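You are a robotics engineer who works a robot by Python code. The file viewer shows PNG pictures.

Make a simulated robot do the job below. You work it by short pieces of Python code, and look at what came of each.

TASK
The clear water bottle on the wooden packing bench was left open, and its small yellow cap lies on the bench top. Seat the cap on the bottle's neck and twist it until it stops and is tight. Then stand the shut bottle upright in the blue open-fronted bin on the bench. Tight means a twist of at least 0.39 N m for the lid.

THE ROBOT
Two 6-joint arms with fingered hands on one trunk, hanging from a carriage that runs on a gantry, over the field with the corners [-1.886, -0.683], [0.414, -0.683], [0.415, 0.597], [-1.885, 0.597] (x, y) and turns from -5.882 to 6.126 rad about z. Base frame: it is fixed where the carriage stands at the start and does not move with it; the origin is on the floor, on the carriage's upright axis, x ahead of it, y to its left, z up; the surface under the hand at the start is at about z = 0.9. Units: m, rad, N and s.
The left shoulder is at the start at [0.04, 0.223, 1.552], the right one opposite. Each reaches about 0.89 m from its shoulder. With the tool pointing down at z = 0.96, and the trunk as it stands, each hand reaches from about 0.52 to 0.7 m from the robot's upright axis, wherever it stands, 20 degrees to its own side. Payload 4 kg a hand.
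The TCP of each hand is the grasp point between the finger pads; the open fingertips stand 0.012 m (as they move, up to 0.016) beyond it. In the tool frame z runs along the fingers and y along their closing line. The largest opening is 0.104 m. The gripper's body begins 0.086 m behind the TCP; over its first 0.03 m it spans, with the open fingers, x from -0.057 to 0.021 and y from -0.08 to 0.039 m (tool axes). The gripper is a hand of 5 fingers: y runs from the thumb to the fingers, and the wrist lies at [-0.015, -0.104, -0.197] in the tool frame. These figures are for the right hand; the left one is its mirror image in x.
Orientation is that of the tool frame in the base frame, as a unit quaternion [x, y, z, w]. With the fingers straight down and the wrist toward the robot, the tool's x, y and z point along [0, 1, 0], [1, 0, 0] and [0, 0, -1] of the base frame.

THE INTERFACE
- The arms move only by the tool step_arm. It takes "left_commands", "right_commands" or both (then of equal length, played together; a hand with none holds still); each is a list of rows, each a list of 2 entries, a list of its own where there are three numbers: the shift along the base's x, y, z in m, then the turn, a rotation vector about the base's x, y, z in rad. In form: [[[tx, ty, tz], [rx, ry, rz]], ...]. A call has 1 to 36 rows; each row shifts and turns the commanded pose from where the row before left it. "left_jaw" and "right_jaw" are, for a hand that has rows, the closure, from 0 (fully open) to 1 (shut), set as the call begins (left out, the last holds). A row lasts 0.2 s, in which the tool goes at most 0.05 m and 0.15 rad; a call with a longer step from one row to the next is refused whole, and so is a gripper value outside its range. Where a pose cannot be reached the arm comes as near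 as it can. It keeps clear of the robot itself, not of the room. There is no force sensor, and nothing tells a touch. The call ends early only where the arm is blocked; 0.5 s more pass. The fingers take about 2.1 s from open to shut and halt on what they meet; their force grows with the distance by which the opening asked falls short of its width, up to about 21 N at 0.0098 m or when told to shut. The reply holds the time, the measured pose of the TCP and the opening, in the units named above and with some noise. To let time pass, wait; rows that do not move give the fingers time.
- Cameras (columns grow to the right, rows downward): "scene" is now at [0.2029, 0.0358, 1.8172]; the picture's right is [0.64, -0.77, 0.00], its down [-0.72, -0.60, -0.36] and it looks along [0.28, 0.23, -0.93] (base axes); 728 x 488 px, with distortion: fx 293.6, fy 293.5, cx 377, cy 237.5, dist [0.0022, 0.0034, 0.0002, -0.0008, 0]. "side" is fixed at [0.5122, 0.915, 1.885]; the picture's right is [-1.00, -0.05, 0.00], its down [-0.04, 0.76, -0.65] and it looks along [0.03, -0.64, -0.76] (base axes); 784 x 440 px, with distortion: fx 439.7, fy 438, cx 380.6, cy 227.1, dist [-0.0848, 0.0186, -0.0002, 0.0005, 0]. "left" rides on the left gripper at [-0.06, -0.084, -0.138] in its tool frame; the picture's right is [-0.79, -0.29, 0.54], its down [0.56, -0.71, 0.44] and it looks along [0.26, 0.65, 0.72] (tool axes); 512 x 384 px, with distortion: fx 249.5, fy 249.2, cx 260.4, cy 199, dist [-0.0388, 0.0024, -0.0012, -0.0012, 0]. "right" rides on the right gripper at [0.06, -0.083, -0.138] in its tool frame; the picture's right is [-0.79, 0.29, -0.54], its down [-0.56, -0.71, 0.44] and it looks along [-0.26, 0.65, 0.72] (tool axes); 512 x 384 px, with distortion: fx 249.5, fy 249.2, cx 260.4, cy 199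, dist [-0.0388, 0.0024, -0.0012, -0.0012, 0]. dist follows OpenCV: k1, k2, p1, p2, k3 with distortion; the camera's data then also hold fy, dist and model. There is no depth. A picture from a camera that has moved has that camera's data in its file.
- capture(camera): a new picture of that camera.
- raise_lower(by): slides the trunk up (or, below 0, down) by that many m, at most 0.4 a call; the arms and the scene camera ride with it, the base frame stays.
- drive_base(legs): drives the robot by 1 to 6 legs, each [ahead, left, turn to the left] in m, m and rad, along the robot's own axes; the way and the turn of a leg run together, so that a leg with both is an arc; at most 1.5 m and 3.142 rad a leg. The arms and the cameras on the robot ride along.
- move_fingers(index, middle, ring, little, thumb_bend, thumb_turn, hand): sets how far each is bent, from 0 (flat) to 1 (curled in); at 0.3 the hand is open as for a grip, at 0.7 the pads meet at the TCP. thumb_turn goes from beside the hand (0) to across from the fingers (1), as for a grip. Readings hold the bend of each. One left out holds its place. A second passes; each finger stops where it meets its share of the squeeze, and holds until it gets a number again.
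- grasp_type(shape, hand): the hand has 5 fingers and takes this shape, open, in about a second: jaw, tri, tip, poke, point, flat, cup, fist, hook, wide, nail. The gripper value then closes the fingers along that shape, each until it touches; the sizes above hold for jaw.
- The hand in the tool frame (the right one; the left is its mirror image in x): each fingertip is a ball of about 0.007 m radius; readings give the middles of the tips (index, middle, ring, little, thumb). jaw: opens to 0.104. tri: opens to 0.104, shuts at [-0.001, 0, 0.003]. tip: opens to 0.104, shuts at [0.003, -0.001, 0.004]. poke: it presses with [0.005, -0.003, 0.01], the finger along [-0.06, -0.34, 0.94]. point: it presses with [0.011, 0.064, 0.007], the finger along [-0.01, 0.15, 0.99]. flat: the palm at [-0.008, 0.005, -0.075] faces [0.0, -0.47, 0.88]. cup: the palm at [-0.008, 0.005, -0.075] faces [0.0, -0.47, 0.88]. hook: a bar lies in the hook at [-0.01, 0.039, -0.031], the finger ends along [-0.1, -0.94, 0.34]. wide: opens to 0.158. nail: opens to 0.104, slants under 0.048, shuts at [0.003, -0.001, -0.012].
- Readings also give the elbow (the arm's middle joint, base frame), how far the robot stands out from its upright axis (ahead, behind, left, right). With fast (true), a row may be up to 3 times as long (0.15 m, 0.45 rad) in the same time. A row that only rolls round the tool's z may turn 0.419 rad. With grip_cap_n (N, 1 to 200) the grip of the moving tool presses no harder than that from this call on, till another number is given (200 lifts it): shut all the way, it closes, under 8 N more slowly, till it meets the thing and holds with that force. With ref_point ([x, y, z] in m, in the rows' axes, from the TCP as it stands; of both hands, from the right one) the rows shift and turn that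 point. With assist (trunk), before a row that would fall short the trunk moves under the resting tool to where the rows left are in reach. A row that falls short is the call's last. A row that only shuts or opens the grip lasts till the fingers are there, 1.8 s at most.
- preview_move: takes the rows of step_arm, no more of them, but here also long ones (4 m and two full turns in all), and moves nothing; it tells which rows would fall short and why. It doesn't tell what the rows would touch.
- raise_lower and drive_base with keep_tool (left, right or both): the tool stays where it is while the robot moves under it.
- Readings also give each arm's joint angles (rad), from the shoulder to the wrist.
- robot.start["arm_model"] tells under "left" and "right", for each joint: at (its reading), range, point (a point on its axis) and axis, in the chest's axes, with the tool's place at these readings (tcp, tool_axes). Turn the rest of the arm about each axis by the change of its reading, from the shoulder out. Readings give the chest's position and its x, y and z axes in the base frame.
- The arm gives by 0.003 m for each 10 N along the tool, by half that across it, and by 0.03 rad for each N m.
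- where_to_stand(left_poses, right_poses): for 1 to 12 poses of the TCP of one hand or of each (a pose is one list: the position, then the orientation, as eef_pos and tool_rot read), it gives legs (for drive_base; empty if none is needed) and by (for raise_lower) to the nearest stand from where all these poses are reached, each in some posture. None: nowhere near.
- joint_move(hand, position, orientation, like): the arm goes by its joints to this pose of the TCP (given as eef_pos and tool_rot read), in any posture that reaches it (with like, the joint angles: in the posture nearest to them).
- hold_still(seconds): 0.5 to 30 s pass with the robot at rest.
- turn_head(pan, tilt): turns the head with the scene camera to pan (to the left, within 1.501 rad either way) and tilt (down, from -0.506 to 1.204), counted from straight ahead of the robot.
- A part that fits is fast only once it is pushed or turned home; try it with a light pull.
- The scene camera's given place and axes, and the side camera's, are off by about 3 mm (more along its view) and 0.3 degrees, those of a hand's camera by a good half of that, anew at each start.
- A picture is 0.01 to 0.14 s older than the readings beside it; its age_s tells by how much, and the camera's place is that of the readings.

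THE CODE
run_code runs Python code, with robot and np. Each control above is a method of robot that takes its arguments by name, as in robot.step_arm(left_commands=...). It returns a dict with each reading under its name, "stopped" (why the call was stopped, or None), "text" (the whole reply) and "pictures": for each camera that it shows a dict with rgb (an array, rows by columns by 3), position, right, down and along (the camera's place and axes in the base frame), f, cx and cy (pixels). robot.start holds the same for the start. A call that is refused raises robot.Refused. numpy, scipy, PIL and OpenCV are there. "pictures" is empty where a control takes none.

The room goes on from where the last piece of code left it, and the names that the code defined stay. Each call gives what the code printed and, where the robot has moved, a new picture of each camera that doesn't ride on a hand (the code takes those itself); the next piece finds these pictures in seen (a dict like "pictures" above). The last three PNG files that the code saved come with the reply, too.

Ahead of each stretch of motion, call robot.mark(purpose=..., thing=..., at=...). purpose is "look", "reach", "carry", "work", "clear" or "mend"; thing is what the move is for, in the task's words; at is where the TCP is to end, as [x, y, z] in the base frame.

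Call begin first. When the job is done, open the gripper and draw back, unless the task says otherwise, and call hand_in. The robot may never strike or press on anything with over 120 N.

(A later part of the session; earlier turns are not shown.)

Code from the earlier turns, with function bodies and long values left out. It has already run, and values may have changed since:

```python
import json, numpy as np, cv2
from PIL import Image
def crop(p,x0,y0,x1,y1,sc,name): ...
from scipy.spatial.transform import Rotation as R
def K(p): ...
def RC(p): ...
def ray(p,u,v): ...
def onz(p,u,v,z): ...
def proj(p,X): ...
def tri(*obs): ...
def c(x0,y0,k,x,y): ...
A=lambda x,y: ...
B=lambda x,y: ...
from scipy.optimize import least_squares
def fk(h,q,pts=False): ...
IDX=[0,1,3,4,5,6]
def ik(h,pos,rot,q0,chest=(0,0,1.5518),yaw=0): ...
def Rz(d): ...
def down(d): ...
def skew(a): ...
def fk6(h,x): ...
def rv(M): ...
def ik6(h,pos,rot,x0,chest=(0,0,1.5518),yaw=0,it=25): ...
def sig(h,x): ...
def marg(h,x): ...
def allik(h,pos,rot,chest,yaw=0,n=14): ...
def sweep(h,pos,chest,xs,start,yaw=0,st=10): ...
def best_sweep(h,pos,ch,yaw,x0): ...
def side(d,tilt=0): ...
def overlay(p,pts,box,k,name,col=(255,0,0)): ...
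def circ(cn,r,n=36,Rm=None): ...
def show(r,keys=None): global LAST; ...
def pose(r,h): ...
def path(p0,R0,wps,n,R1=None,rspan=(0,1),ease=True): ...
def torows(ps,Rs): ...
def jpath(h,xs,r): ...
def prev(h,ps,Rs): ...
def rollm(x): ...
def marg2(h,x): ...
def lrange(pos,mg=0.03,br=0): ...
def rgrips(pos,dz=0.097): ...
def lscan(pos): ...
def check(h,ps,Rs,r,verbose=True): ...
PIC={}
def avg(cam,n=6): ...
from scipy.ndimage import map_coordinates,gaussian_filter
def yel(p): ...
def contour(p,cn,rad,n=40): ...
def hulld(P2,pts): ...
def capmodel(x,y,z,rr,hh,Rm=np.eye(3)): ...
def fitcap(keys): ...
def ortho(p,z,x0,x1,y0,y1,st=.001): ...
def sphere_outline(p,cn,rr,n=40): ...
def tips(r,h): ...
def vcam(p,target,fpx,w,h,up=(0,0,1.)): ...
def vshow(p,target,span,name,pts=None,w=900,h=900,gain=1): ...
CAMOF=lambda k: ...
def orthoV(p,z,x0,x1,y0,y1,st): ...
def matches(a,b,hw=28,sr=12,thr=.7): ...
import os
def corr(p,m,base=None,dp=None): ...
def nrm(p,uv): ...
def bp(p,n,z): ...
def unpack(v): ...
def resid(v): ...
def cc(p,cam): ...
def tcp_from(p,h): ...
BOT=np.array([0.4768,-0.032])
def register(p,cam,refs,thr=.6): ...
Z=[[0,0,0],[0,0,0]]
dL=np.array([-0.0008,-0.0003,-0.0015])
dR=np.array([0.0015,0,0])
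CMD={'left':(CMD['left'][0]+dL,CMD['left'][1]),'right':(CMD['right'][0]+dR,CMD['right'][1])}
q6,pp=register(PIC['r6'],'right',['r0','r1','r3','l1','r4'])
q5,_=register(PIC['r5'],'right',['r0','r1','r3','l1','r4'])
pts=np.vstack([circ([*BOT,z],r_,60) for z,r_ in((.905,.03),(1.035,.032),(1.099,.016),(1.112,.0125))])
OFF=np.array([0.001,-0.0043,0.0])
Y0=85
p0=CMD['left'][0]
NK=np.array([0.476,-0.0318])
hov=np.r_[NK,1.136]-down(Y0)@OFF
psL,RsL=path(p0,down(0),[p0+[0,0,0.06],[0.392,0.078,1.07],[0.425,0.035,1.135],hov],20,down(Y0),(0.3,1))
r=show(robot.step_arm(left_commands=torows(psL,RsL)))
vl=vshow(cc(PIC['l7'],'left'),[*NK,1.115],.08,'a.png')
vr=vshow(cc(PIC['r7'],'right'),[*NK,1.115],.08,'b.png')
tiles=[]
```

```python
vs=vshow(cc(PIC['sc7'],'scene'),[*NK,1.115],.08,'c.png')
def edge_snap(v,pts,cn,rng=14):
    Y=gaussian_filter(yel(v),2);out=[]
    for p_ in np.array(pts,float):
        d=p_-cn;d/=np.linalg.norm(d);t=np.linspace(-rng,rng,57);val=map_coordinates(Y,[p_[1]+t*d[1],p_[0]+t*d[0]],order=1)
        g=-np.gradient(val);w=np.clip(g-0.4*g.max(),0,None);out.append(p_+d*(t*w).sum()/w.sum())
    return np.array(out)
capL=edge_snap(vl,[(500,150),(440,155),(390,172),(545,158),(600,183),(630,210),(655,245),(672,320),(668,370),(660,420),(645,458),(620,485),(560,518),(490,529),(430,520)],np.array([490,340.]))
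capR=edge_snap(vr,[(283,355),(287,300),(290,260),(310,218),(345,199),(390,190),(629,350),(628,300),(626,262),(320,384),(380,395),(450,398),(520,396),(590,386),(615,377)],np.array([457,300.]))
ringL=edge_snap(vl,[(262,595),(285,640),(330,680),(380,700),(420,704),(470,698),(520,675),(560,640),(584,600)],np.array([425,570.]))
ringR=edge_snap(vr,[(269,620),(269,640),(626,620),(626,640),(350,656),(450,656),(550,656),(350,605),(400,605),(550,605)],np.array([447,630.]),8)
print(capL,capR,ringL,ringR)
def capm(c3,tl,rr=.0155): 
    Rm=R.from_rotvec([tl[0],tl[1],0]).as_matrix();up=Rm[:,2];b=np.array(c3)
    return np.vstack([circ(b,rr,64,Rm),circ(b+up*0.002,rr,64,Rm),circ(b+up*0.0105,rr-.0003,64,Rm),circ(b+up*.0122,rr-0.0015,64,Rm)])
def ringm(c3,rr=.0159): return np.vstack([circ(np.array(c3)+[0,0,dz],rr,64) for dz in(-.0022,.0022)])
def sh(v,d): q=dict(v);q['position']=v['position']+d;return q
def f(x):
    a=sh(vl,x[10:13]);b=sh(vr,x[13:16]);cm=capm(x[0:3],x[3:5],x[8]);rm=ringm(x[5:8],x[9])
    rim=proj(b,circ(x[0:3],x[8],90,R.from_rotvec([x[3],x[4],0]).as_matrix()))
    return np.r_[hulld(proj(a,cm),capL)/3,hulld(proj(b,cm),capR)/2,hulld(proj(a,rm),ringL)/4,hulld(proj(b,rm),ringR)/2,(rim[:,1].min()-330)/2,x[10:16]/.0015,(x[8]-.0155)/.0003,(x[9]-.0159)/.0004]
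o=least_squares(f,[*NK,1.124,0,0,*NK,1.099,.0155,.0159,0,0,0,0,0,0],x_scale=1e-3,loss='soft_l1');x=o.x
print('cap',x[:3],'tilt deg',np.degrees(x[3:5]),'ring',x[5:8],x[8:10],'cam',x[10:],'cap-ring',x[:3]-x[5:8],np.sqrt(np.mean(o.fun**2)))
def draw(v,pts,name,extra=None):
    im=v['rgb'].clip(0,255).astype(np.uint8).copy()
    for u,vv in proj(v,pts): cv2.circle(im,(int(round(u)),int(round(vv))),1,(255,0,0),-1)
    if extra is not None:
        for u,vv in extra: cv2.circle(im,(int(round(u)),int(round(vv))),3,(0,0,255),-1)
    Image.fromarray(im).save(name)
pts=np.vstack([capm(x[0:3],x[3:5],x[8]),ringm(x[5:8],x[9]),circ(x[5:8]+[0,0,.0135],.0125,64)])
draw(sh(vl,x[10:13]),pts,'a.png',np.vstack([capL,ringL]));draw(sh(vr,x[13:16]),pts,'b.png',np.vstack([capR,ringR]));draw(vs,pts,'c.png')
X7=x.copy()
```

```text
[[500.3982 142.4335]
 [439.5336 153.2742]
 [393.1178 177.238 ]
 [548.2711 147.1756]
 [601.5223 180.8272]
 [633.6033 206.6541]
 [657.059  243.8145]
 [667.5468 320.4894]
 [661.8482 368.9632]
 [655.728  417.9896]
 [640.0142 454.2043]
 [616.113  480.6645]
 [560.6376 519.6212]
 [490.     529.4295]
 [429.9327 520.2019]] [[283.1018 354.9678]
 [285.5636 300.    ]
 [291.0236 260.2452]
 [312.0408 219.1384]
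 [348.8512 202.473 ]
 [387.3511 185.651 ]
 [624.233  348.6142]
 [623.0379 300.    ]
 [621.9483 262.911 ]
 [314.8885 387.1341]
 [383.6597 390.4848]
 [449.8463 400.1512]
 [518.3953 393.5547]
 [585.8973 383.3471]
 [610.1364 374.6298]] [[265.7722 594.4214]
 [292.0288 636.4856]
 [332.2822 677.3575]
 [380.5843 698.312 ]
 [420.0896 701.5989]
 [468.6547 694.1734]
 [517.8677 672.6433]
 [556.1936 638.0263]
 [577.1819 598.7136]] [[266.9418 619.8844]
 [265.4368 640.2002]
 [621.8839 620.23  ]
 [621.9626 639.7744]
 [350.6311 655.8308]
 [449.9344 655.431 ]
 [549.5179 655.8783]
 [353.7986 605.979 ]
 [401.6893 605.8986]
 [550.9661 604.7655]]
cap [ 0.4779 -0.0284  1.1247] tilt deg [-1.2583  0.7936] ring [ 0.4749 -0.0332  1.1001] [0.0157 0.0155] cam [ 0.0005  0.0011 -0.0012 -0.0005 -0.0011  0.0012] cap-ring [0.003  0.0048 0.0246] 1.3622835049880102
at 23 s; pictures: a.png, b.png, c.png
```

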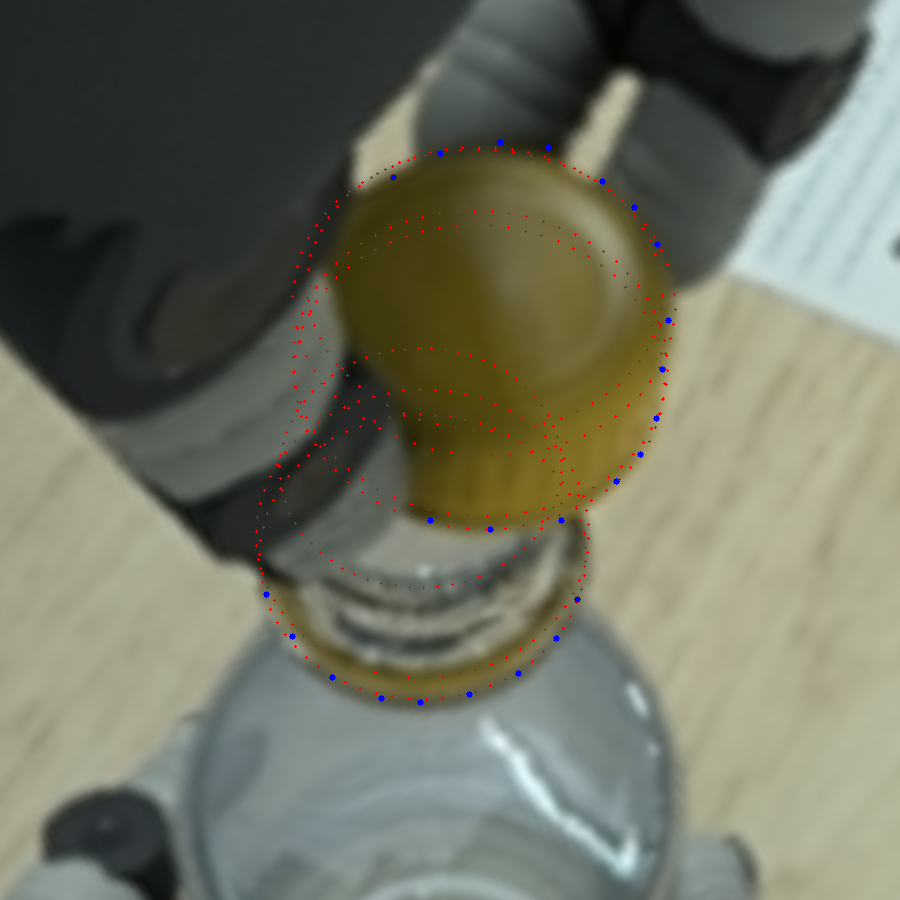

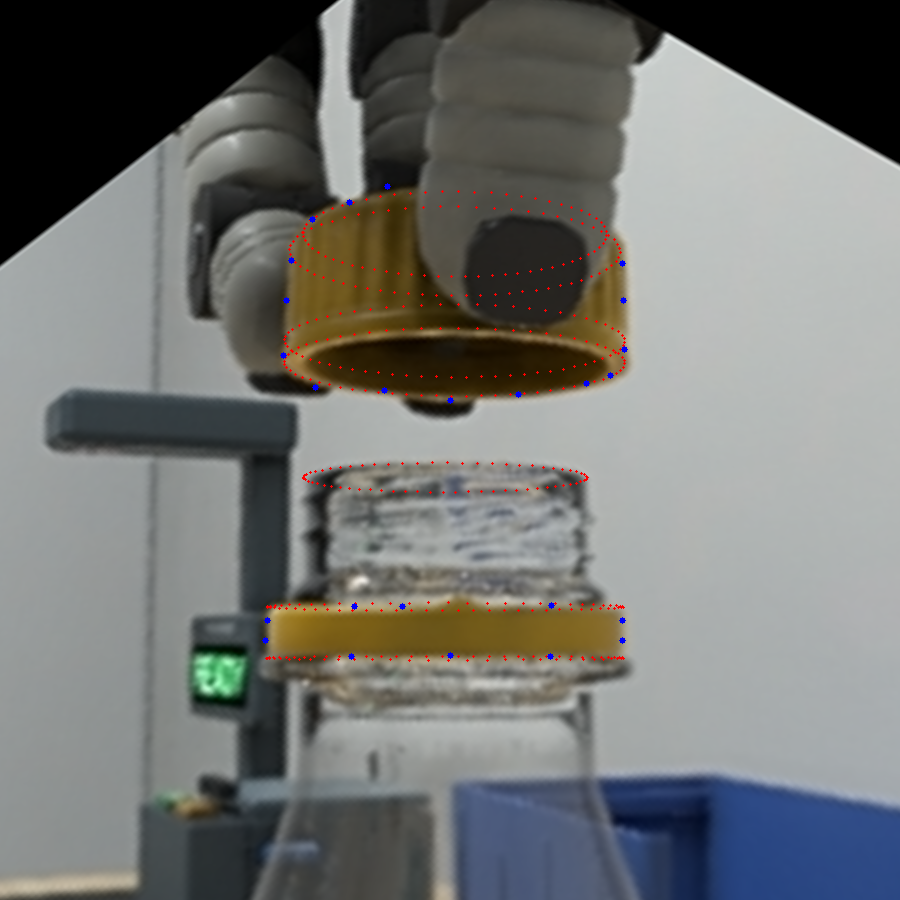

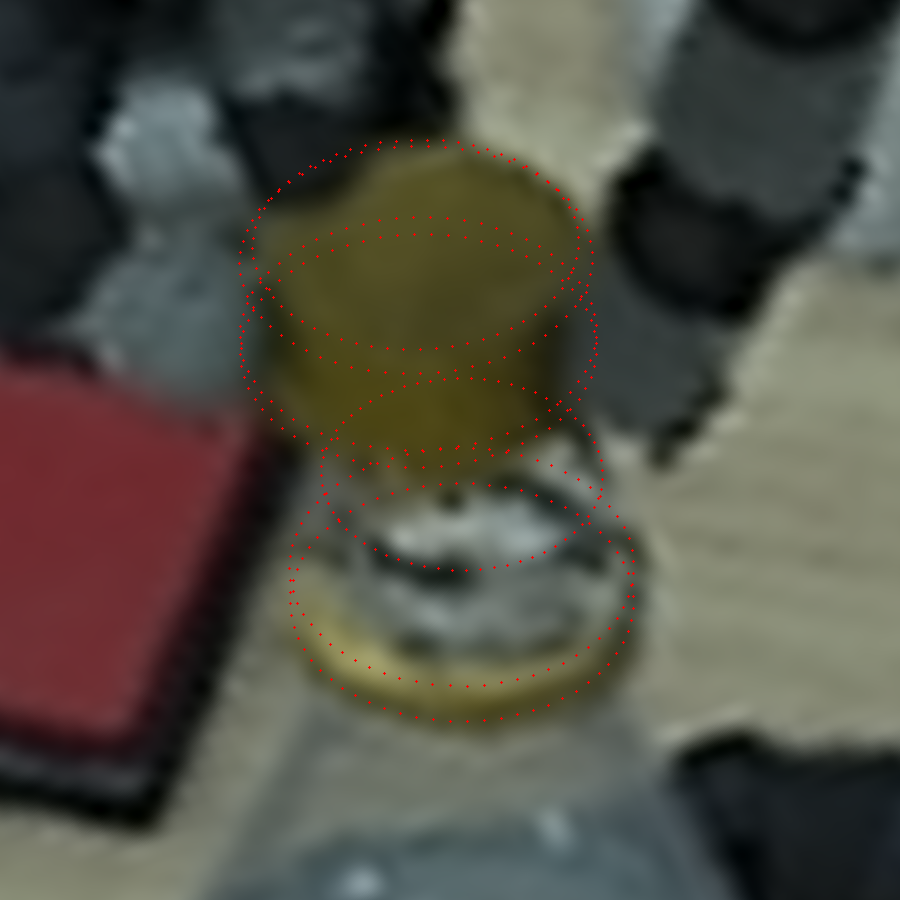

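```python
def stepL(ps,Rs,**kw):
    global r
    r=robot.step_arm(left_commands=torows(ps,Rs),**kw);LAST=r
    CMD['left']=(ps[-1],Rs[-1])
    print('t',r['t'],'stopped',r['stopped'])
    for h in('left','right'):print(h,np.array(r[h+'_eef_pos']),'err',pose(r,h)[0]-CMD[h][0],rv(pose(r,h)[1]@CMD[h][1].T),'w',r[h+'_gripper_width'],r[h+'_bend'])
    print(np.array(r['left_joint angles'])[IDX],r['chest position'],np.array(r['left_fingertips'])[[0,1,4]].tolist())
    return r
p0,R0=CMD['left'];Rt=R.from_rotvec([-0.7*X7[3],-0.7*X7[4],0]).as_matrix()
capb=np.array([0.0003,-0.0015,0.0112])
p1=p0+R0@capb+np.array([-0.003,-0.0048,-0.0085])-Rt@R0@capb
ps,Rs=path(p0,R0,[p1],3,Rt@R0)
robot.mark(purpose='carry',thing='yellow cap',at=p1.tolist())
stepL(ps,Rs)
def look(tag,z=1.11,span=.07):
    global vl,vr,vs
    for k,cam in(('l','left'),('r','right'),('sc','scene')): PIC[k+tag]=avg(cam,4)
    vl=vshow(cc(PIC['l'+tag],'left'),[*NK,z],span,'a.png');vr=vshow(cc(PIC['r'+tag],'right'),[*NK,z],span,'b.png');vs=vshow(cc(PIC['sc'+tag],'scene'),[*NK,z],span,'c.png')
look('8')
```

```text
t 23.9 stopped None
left [ 0.4746 -0.0318  1.1261] err [ 0.0003  0.0008 -0.0014] [-0.0057  0.0013 -0.0028] w 0.0181 [0.62, 0.65, 1.0, 1.0, 0.59, 1.0]
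right [ 0.4768 -0.0296  1.0028] err [-0.0015 -0.0005  0.0008] [ 0.0021 -0.0014 -0.0004] w 0.0491 [0.52, 0.51, 0.51, 0.57, 0.51, 1.0]
[ 1.225 -0.36   0.649 -0.824 -1.944  1.539] [-0.1955, -0.194, 1.2966] [[-0.0068, 0.0158, 0.005], [0.0101, 0.0142, 0.0044], [0.0014, -0.0229, 0.0029]]
at 24 s; pictures: scene, side, a.png, b.png, c.png
```

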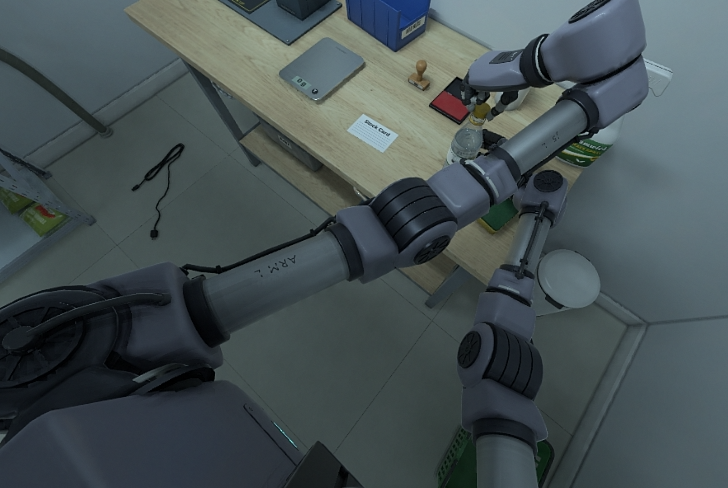

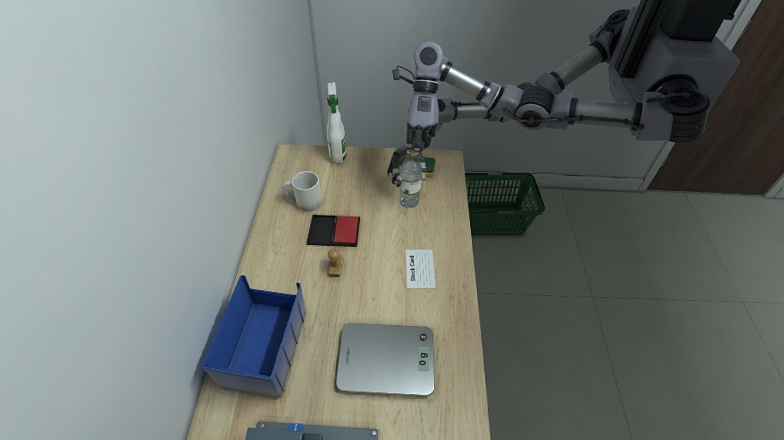

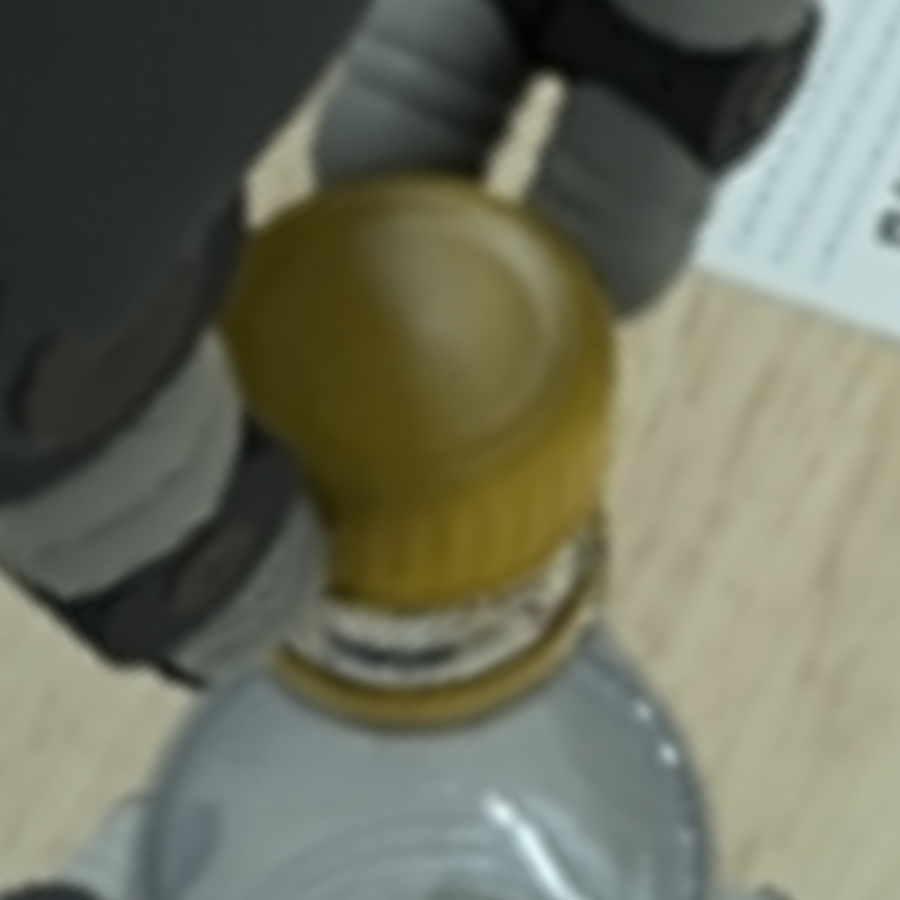

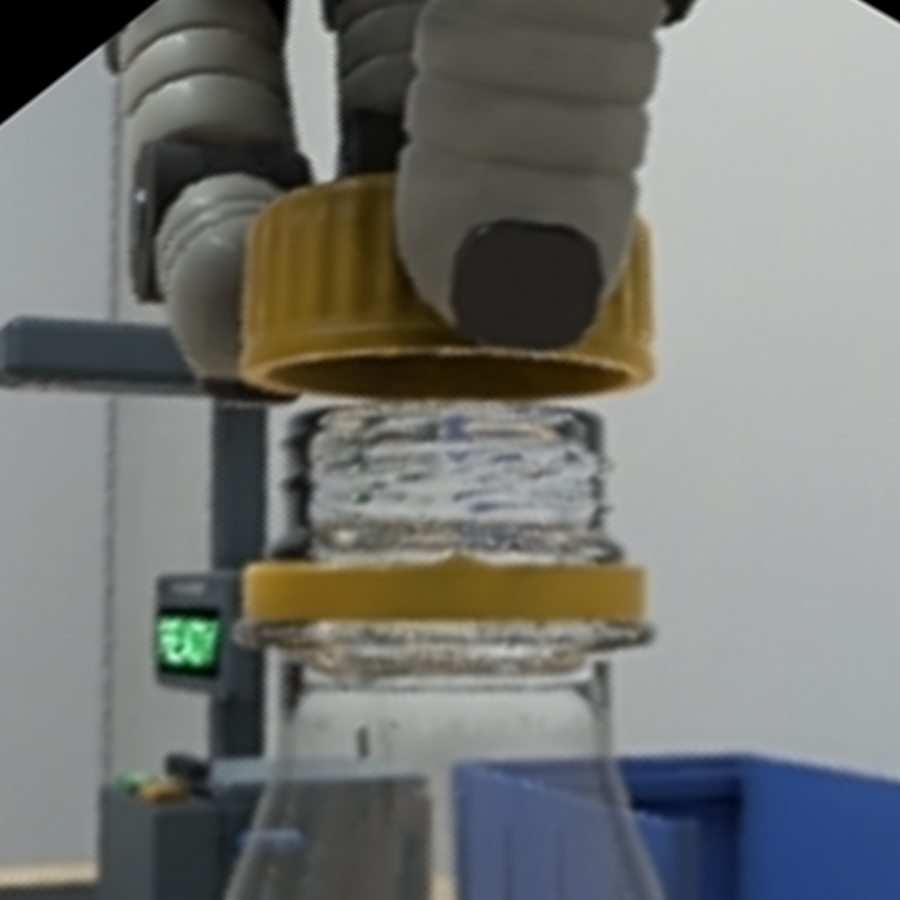

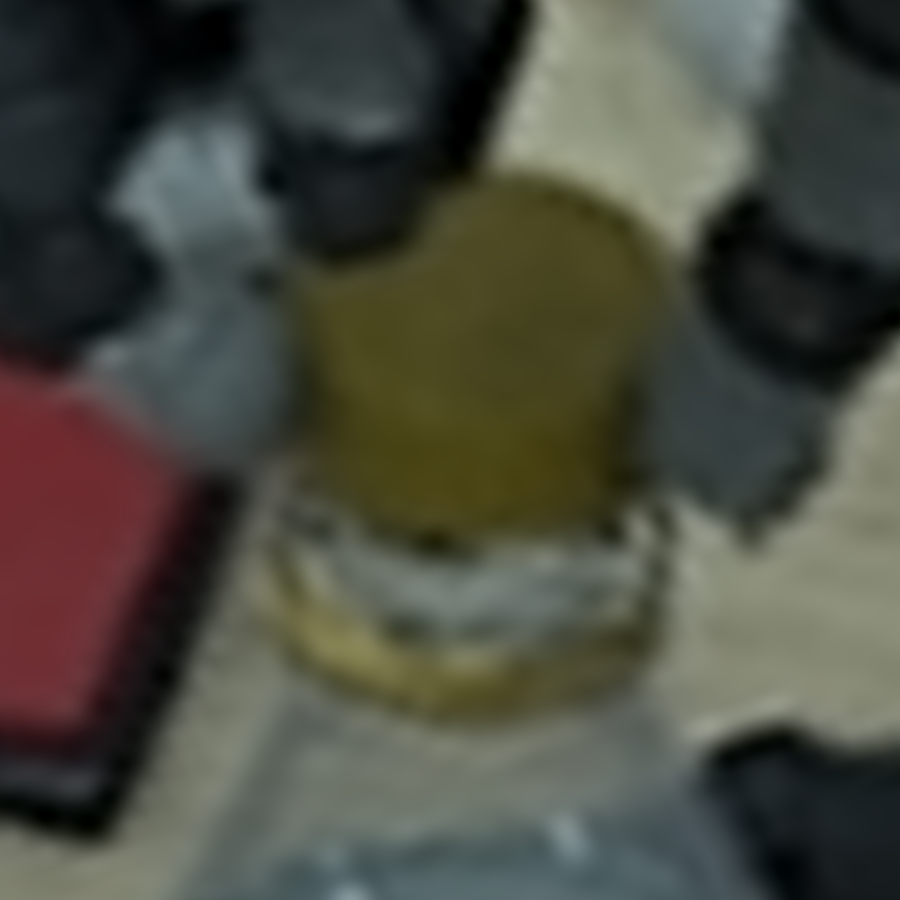

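```python
capL=edge_snap(vl,[(420,172),(350,178),(280,213),(480,180),(530,208),(575,250),(600,290),(615,350),(612,420),(603,480),(580,530),(540,568),(480,598),(410,610),(350,603)],np.array([410,390.]))
capR=edge_snap(vr,[(241,372),(244,320),(248,250),(270,208),(320,183),(380,174),(654,372),(652,320),(650,250),(280,391),(360,398),(450,399),(540,397),(620,388)],np.array([447,300.]))
ringL=edge_snap(vl,[(280,675),(320,708),(370,727),(420,731),(470,724),(520,702),(560,670),(590,620)],np.array([420,575.]))
ringR=edge_snap(vr,[(243,580),(243,605),(646,580),(646,605),(350,622),(450,622),(550,622),(330,565),(400,565),(550,565)],np.array([445,594.]),8)
def f(x):
    a=sh(vl,x[10:13]);b=sh(vr,x[13:16]);cm=capm(x[0:3],x[3:5],x[8]);rm=ringm(x[5:8],x[9])
    rim=proj(b,circ(x[0:3],x[8],90,R.from_rotvec([x[3],x[4],0]).as_matrix()))
    return np.r_[hulld(proj(a,cm),capL)/3,hulld(proj(b,cm),capR)/2,hulld(proj(a,rm),ringL)/4,hulld(proj(b,rm),ringR)/2,(rim[:,1].min()-348)/2,x[10:16]/.0015,(x[8]-.0156)/.0002,(x[9]-.0155)/.0002]
o=least_squares(f,[*NK,1.116,0,0,*NK,1.099,.0155,.0155,0,0,0,0,0,0],x_scale=1e-3,loss='soft_l1');x=o.x
print('cap',x[:3],'tilt deg',np.degrees(x[3:5]),'ring',x[5:8],x[8:10],'cam',x[10:],'cap-ring',x[:3]-x[5:8],np.sqrt(np.mean(o.fun**2)))
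pts=np.vstack([capm(x[0:3],x[3:5],x[8]),ringm(x[5:8],x[9]),circ(x[5:8]+[0,0,.0135],.0125,64)])
draw(sh(vl,x[10:13]),pts,'a.png',np.vstack([capL,ringL]));draw(vs,pts,'c.png');X8=x.copy()
```

```text
cap [ 0.4747 -0.035   1.1171] tilt deg [0.1913 0.1049] ring [ 0.4748 -0.0342  1.1001] [0.0157 0.0154] cam [ 0.0002  0.0017 -0.0014 -0.0002 -0.0017  0.0014] cap-ring [-0.0001 -0.0008  0.0169] 1.6973938003795899
at 24 s; pictures: a.png, c.png
```

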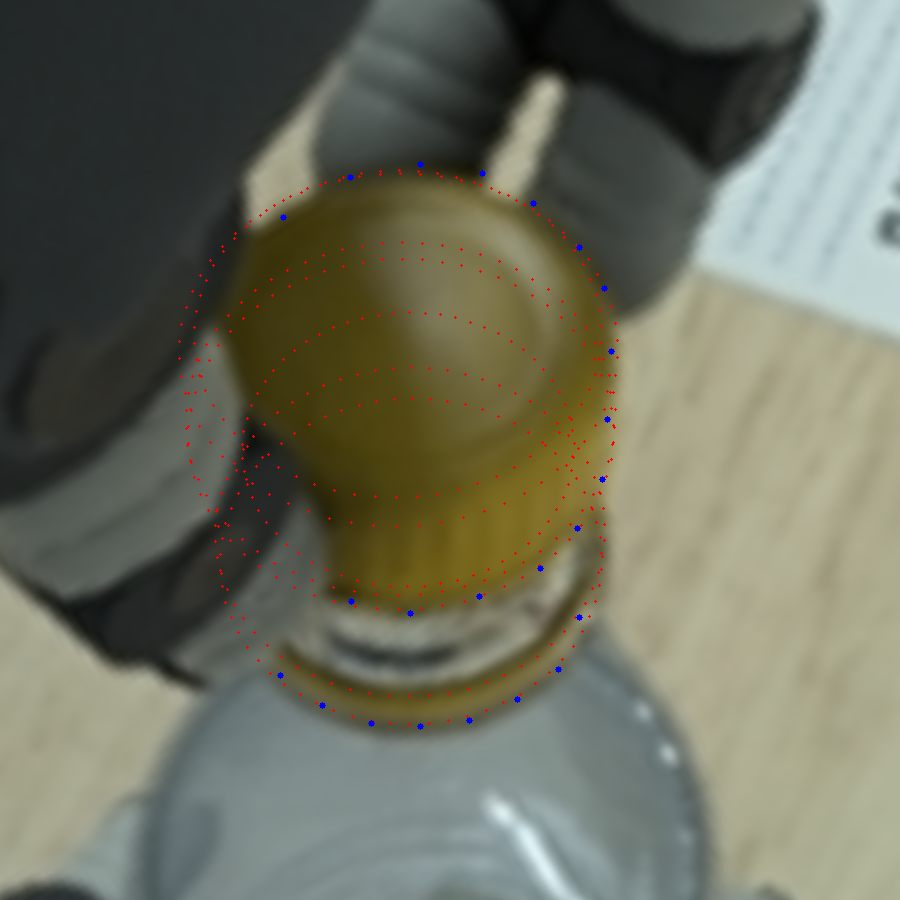

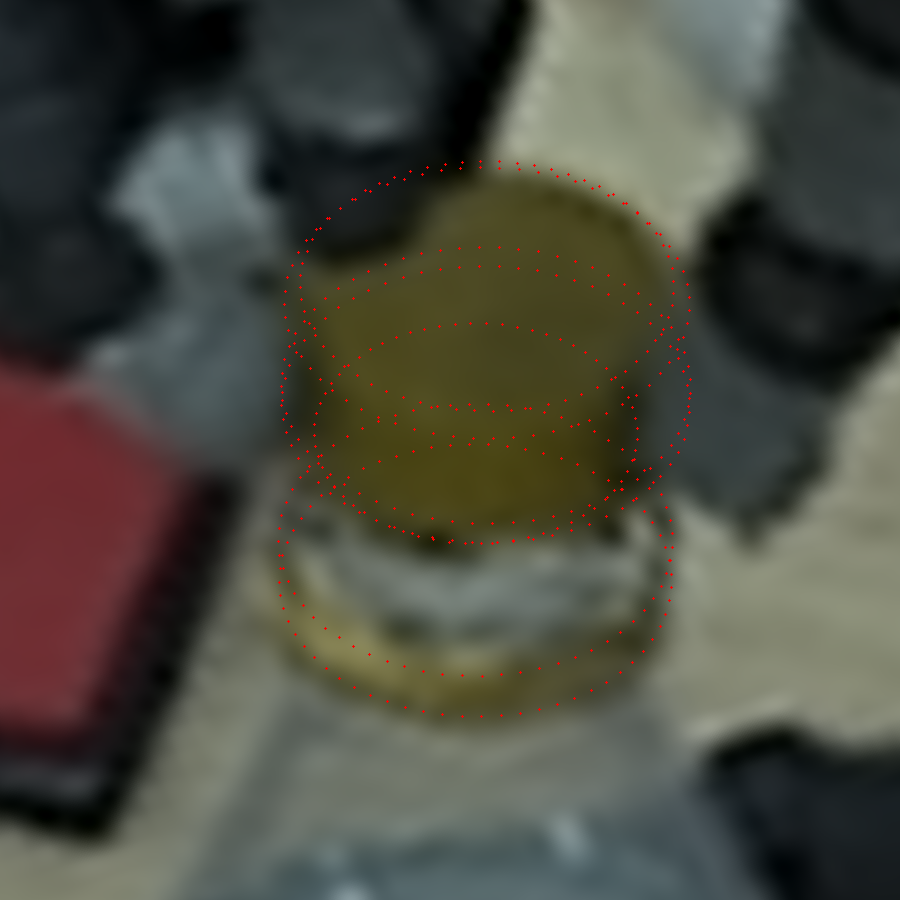

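```python
p0,R0=CMD['left'];p1=p0+[0.0001,0.0007,-0.012]
ps,Rs=path(p0,R0,[p0+[0.0001,0.0007,-0.003],p1],5)
robot.mark(purpose='carry',thing='yellow cap onto the bottle neck',at=p1.tolist())
stepL(ps,Rs);look('9')
```

```text
t 25.4 stopped None
left [ 0.4745 -0.0303  1.1175] err [0.0001 0.0016 0.002 ] [ 0.0042 -0.0011 -0.0028] w 0.0191 [0.63, 0.65, 1.0, 1.0, 0.59, 1.0]
right [ 0.4769 -0.0295  1.0026] err [-0.0014 -0.0004  0.0006] [ 0.0016  0.0025 -0.001 ] w 0.0486 [0.52, 0.51, 0.51, 0.57, 0.54, 1.0]
[ 1.206 -0.36   0.648 -0.834 -1.93   1.548] [-0.1953, -0.1939, 1.2966] [[-0.0064, 0.0154, 0.0043], [0.0099, 0.0144, 0.0034], [0.0014, -0.0229, 0.0029]]
at 25 s; pictures: scene, side, a.png, b.png, c.png
```

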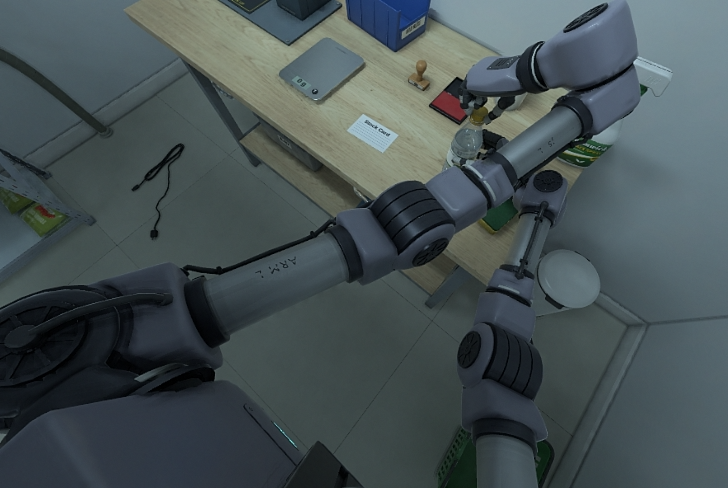

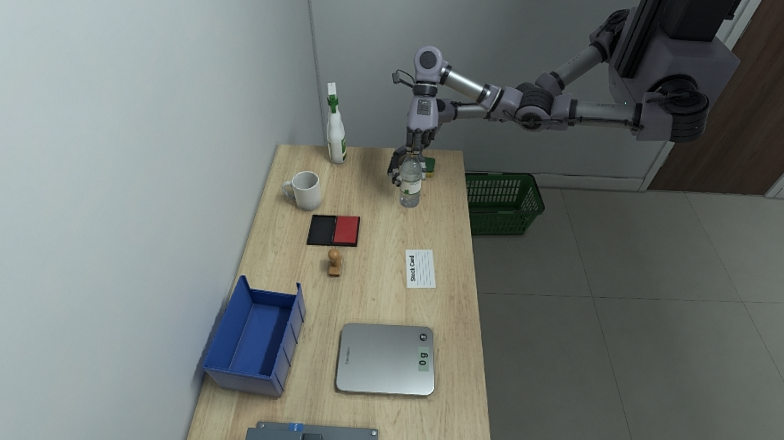

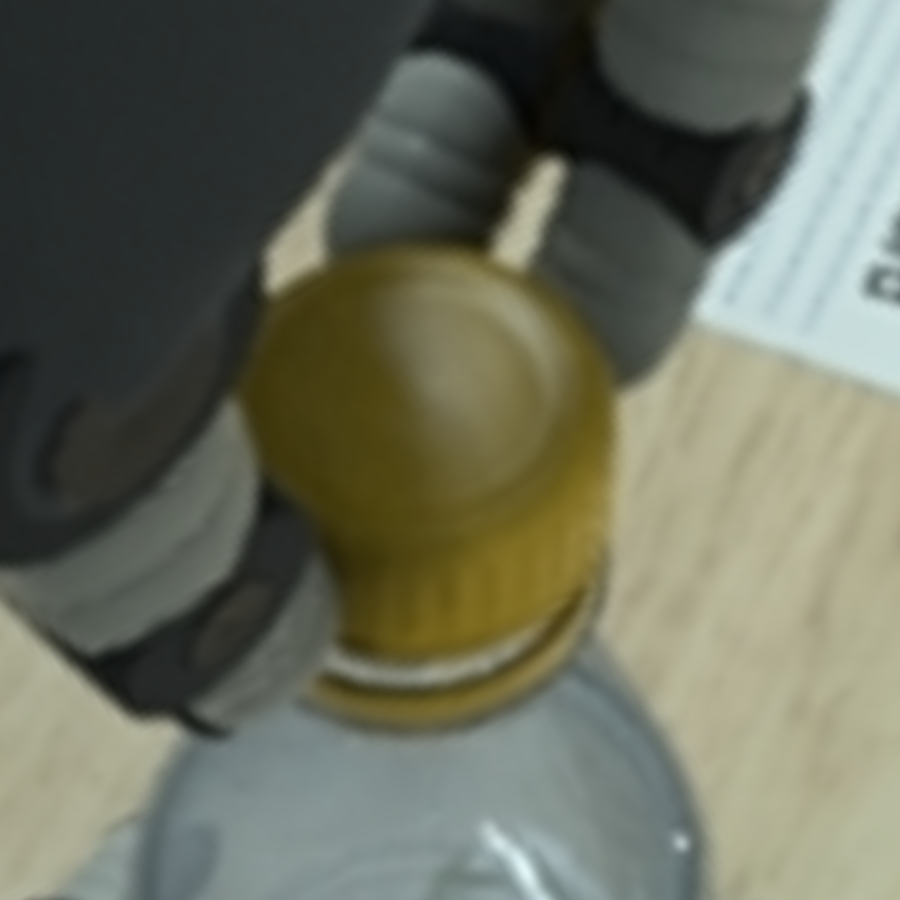

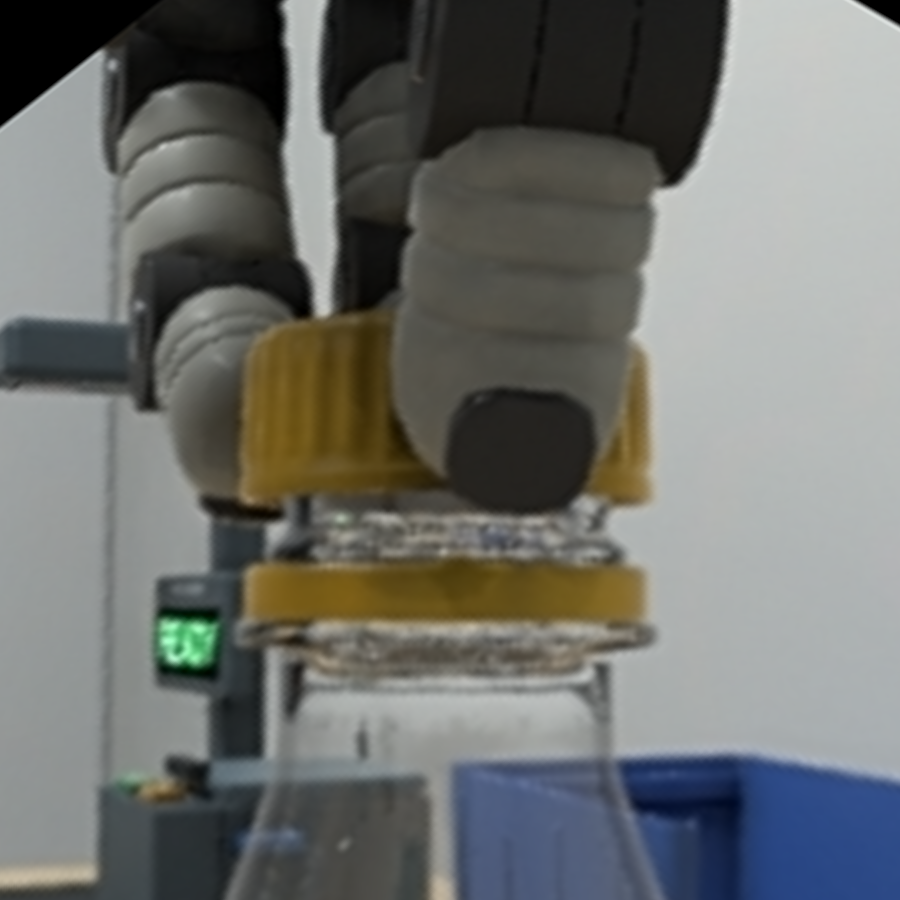

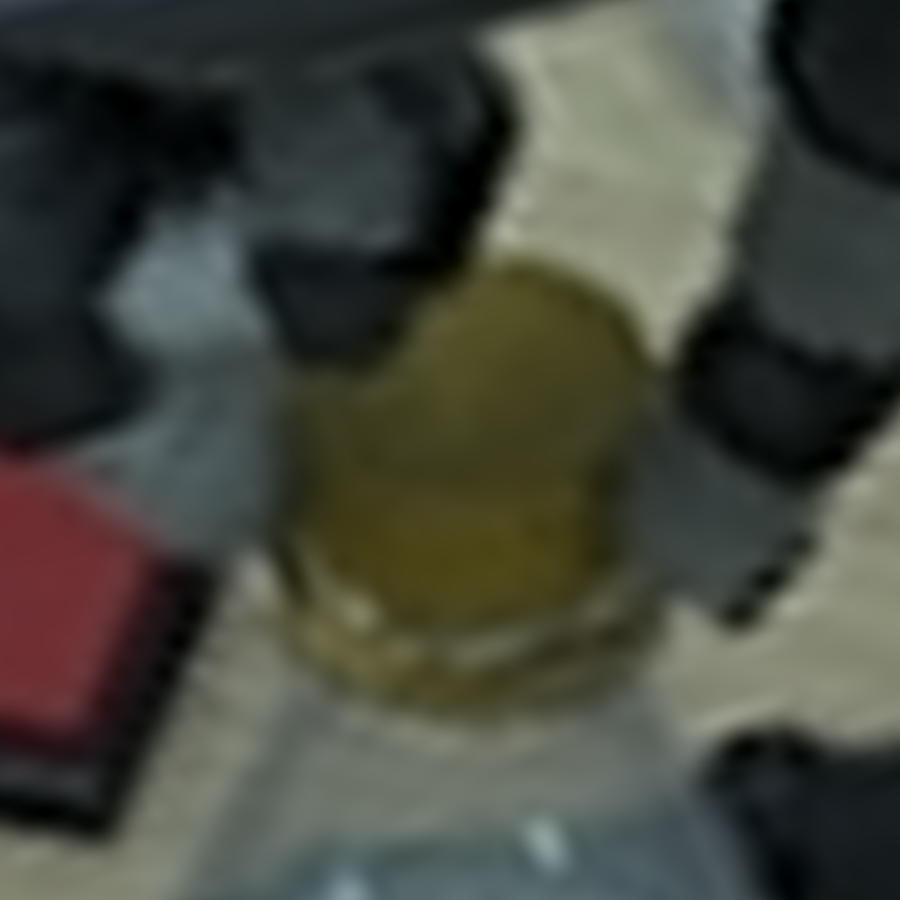

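```python
capb=np.array([0.0002,-0.0022,0.010])
def yawof(Rm): return np.degrees(np.arctan2(Rm[1,1],Rm[0,1]))
def twistpath(p0,R0,deg,dz=0,dxy=(0,0),n=None,piv=None,rate=0.14):
    n=n or int(np.ceil(abs(np.radians(deg))/rate))+1
    w=np.ones(n);w[0]=w[-1]=0.5;u=np.r_[0,np.cumsum(w)/w.sum()]
    piv=capb if piv is None else piv;c0=p0+R0@piv
    Rs=[Rz(deg*a)@R0 for a in u];ps=np.array([c0+np.r_[dxy,dz]*a-Rm@piv for a,Rm in zip(u,Rs)]);return ps,Rs
ps,Rs=twistpath(*CMD['left'],-175,-0.001);check('left',ps,Rs,r)
print(robot.preview_move(left_commands=torows(ps,Rs))['text'])
ps,Rs=twistpath(*CMD['left'],-88,-0.0005,(0,0.0005))
robot.mark(purpose='work',thing='twist the yellow cap clockwise',at=ps[-1].tolist())
stepL(ps,Rs);print(yawof(pose(r,'left')[1]));look('10')
```

```text
left max step 0.0003 0.139
   [ 0.4744 -0.0319  1.1155] [ 1.21 -0.36  0.64 -0.83 -1.93  1.56] 0.0 0.06 0.026
   [ 0.4745 -0.0319  1.1155] [ 1.17 -0.37  0.71 -0.85 -1.91  1.47] 0.0 0.067 0.021
   [ 0.4748 -0.032   1.1155] [ 1.11 -0.38  0.83 -0.87 -1.86  1.31] 0.0 0.079 0.014
   [ 0.475  -0.0321  1.1154] [ 1.06 -0.38  0.94 -0.87 -1.81  1.15] 0.0 0.089 0.009
   [ 0.4753 -0.0322  1.1154] [ 1.02 -0.38  1.03 -0.85 -1.76  1.  ] 0.0 0.098 0.007
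   [ 0.4755 -0.0324  1.1153] [ 0.99 -0.38  1.11 -0.81 -1.72  0.85] 0.0 0.105 0.009
   [ 0.4757 -0.0326  1.1153] [ 0.96 -0.38  1.19 -0.75 -1.69  0.71] 0.0 0.112 0.015
   [ 0.4758 -0.0329  1.1152] [ 0.94 -0.36  1.25 -0.68 -1.66  0.57] 0.0 0.117 0.025
   [ 0.476  -0.0331  1.1152] [ 0.92 -0.35  1.31 -0.59 -1.65  0.43] 0.0 0.122 0.041
   [ 0.476  -0.0334  1.1151] [ 0.91 -0.33  1.36 -0.49 -1.65  0.3 ] 0.0 0.127 0.061
   [ 0.4761 -0.0337  1.1151] [ 0.91 -0.3   1.4  -0.39 -1.66  0.18] 0.0 0.13 0.087
   [ 0.4761 -0.034   1.115 ] [ 0.91 -0.27  1.42 -0.27 -1.67  0.06] 0.0 0.131 0.117
   [ 0.4761 -0.0342  1.115 ] [ 0.91 -0.24  1.44 -0.16 -1.69 -0.05] 0.0 0.132 0.15
   [ 0.476  -0.0345  1.115 ] [ 0.92 -0.2   1.45 -0.04 -1.72 -0.15] 0.0 0.131 0.186
   [ 0.4759 -0.0348  1.1149] [ 0.93 -0.17  1.44  0.08 -1.74 -0.25] 0.0 0.13 0.222
   [ 0.4758 -0.035   1.1149] [ 0.95 -0.13  1.42  0.2  -1.77 -0.34] 0.0 0.126 0.257
   [ 0.4756 -0.0353  1.1148] [ 0.97 -0.1   1.39  0.31 -1.79 -0.44] 0.0 0.12 0.289
   [ 0.4754 -0.0354  1.1148] [ 1.   -0.07  1.34  0.42 -1.81 -0.54] 0.0 0.113 0.318
   [ 0.4752 -0.0356  1.1147] [ 1.03 -0.05  1.28  0.51 -1.84 -0.65] 0.0 0.104 0.342
   [ 0.4749 -0.0358  1.1147] [ 1.07 -0.03  1.2   0.59 -1.87 -0.77] 0.0 0.094 0.36
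   [ 0.4747 -0.0359  1.1146] [ 1.12 -0.02  1.11  0.65 -1.9  -0.89] 0.0 0.083 0.373
   [ 0.4744 -0.0359  1.1146] [ 1.18 -0.01  0.99  0.69 -1.92 -1.02] 0.0 0.07 0.38
   [ 0.4741 -0.0359  1.1145] [ 1.25 -0.01  0.85  0.72 -1.94 -1.17] 0.0 0.054 0.381
   [ 0.474  -0.0359  1.1145] [ 1.29 -0.01  0.76  0.72 -1.95 -1.25] 0.0 0.045 0.38
every row is in reach
left fingertips at the last pose, as now bent (base frame): [[0.467, -0.052, 1.112], [0.484, -0.05, 1.112], [0.501, -0.031, 1.18], [0.517, -0.027, 1.185], [0.475, -0.013, 1.112]]
t 28.3 stopped None
left [ 0.4756 -0.032   1.1175] err [-0.0005  0.0016  0.0025] [-0.0026 -0.0038 -0.0042] w 0.0175 [0.62, 0.65, 1.0, 1.0, 0.59, 1.0]
right [ 0.4768 -0.0296  1.0026] err [-0.0015 -0.0005  0.0006] [ 0.0019  0.0002 -0.0026] w 0.0483 [0.53, 0.51, 0.51, 0.57, 0.54, 1.0]
[ 0.908 -0.243  1.443 -0.195 -1.689  0.   ] [-0.1954, -0.194, 1.2966] [[-0.0069, 0.0167, 0.0039], [0.0095, 0.0138, 0.0034], [0.0011, -0.0207, 0.0036]]
-3.234573527733703
at 28 s; pictures: scene, side, a.png, b.png, c.png
```

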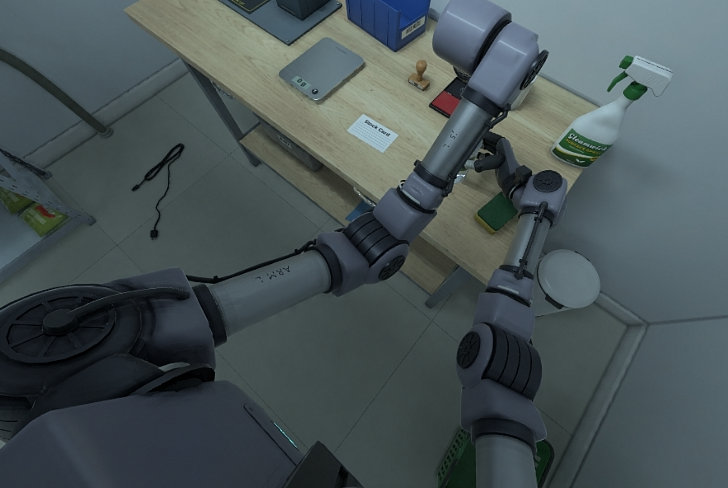

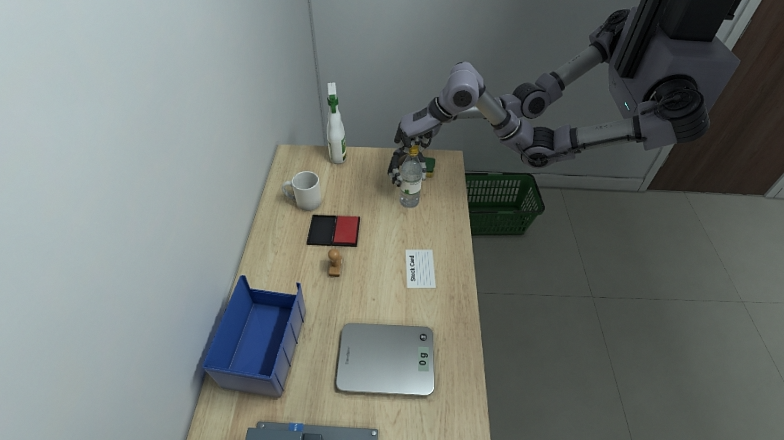

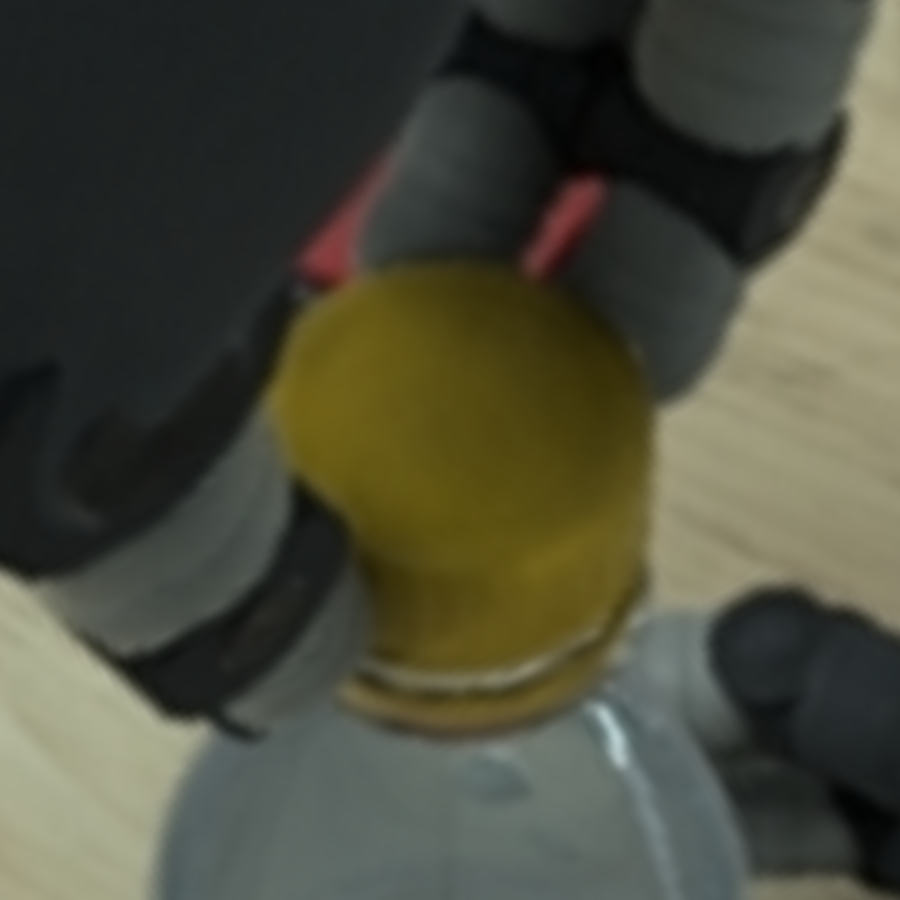

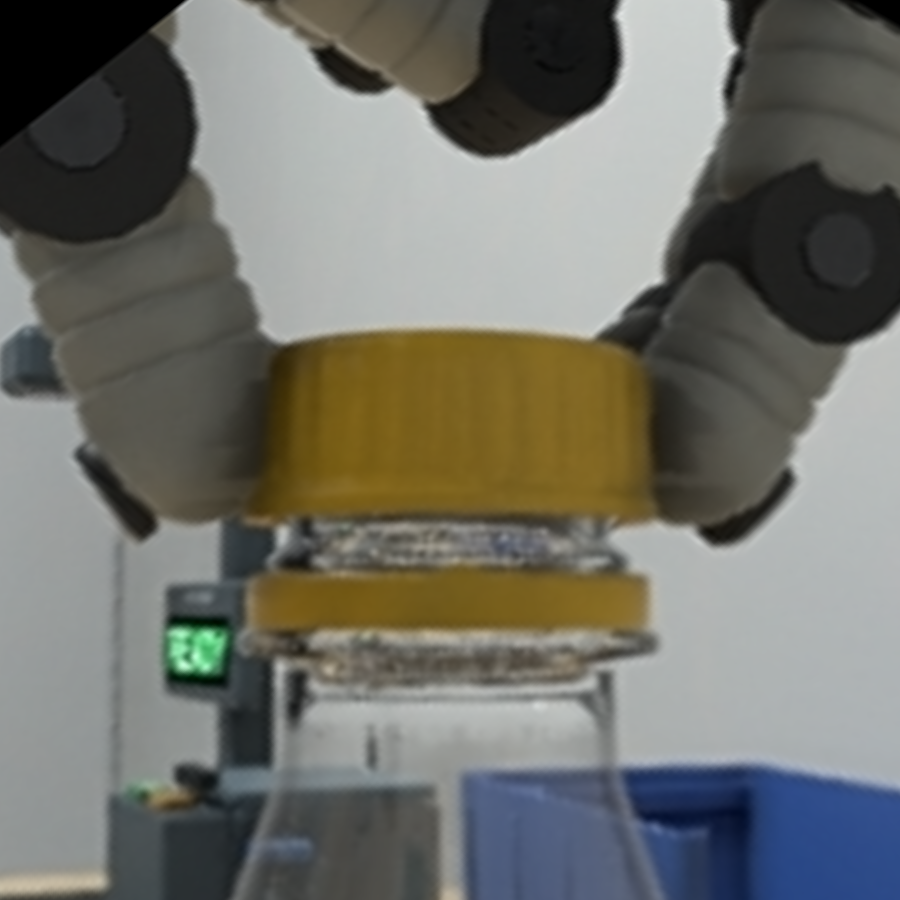

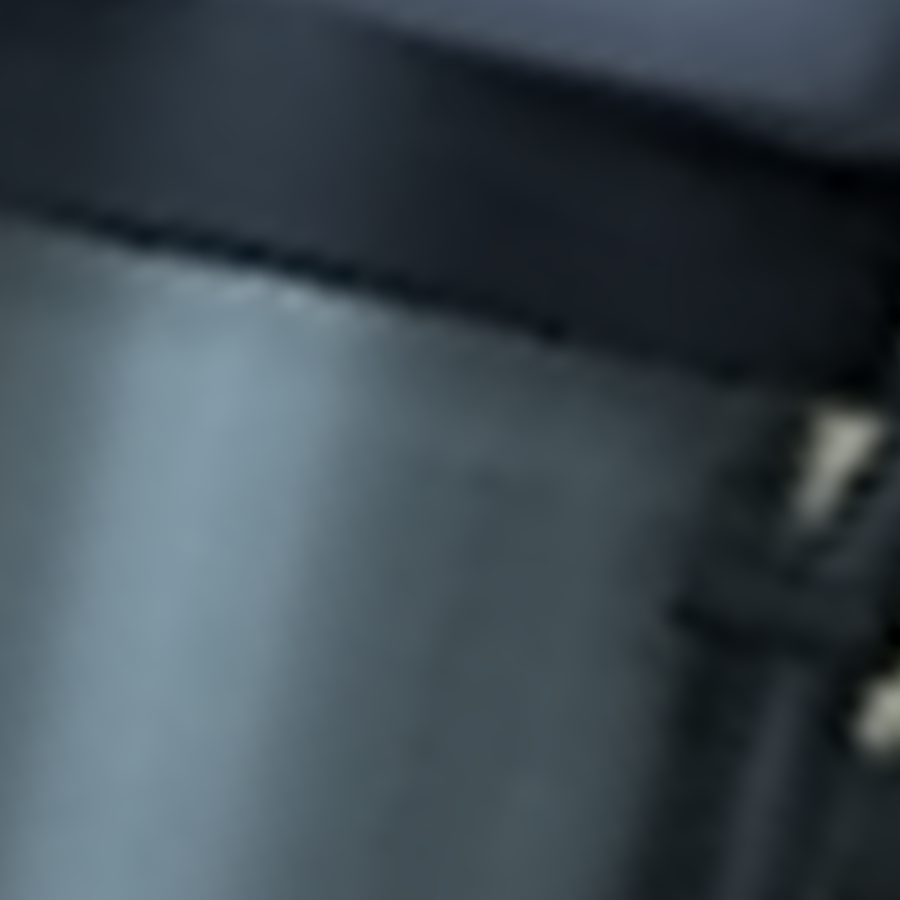

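```python
ps,Rs=twistpath(*CMD['left'],-87,-0.0003,(-0.0003,0.0012))
robot.mark(purpose='work',thing='twist the yellow cap clockwise',at=ps[-1].tolist())
stepL(ps,Rs);print(yawof(pose(r,'left')[1]));look('11')
crop(PIC['r11'],0,0,512,384,2,'c.png')
```

```text
t 31.1 stopped None
left [ 0.4726 -0.0325  1.1157] err [-0.0011  0.0017  0.001 ] [-0.0059  0.0016 -0.004 ] w 0.0176 [0.62, 0.65, 1.0, 1.0, 0.59, 1.0]
right [ 0.4774 -0.0284  1.0019] err [-0.0009  0.0007 -0.0001] [ 0.0033 -0.0024 -0.0013] w 0.0487 [0.53, 0.52, 0.51, 0.57, 0.52, 1.0]
[ 1.288  0.002  0.768  0.73  -1.957 -1.25 ] [-0.1954, -0.1941, 1.2966] [[-0.0069, 0.0167, 0.0039], [0.0095, 0.0138, 0.0034], [0.0011, -0.0207, 0.0036]]
-90.22290174804895
at 31 s; pictures: scene, side, a.png, b.png, c.png
```

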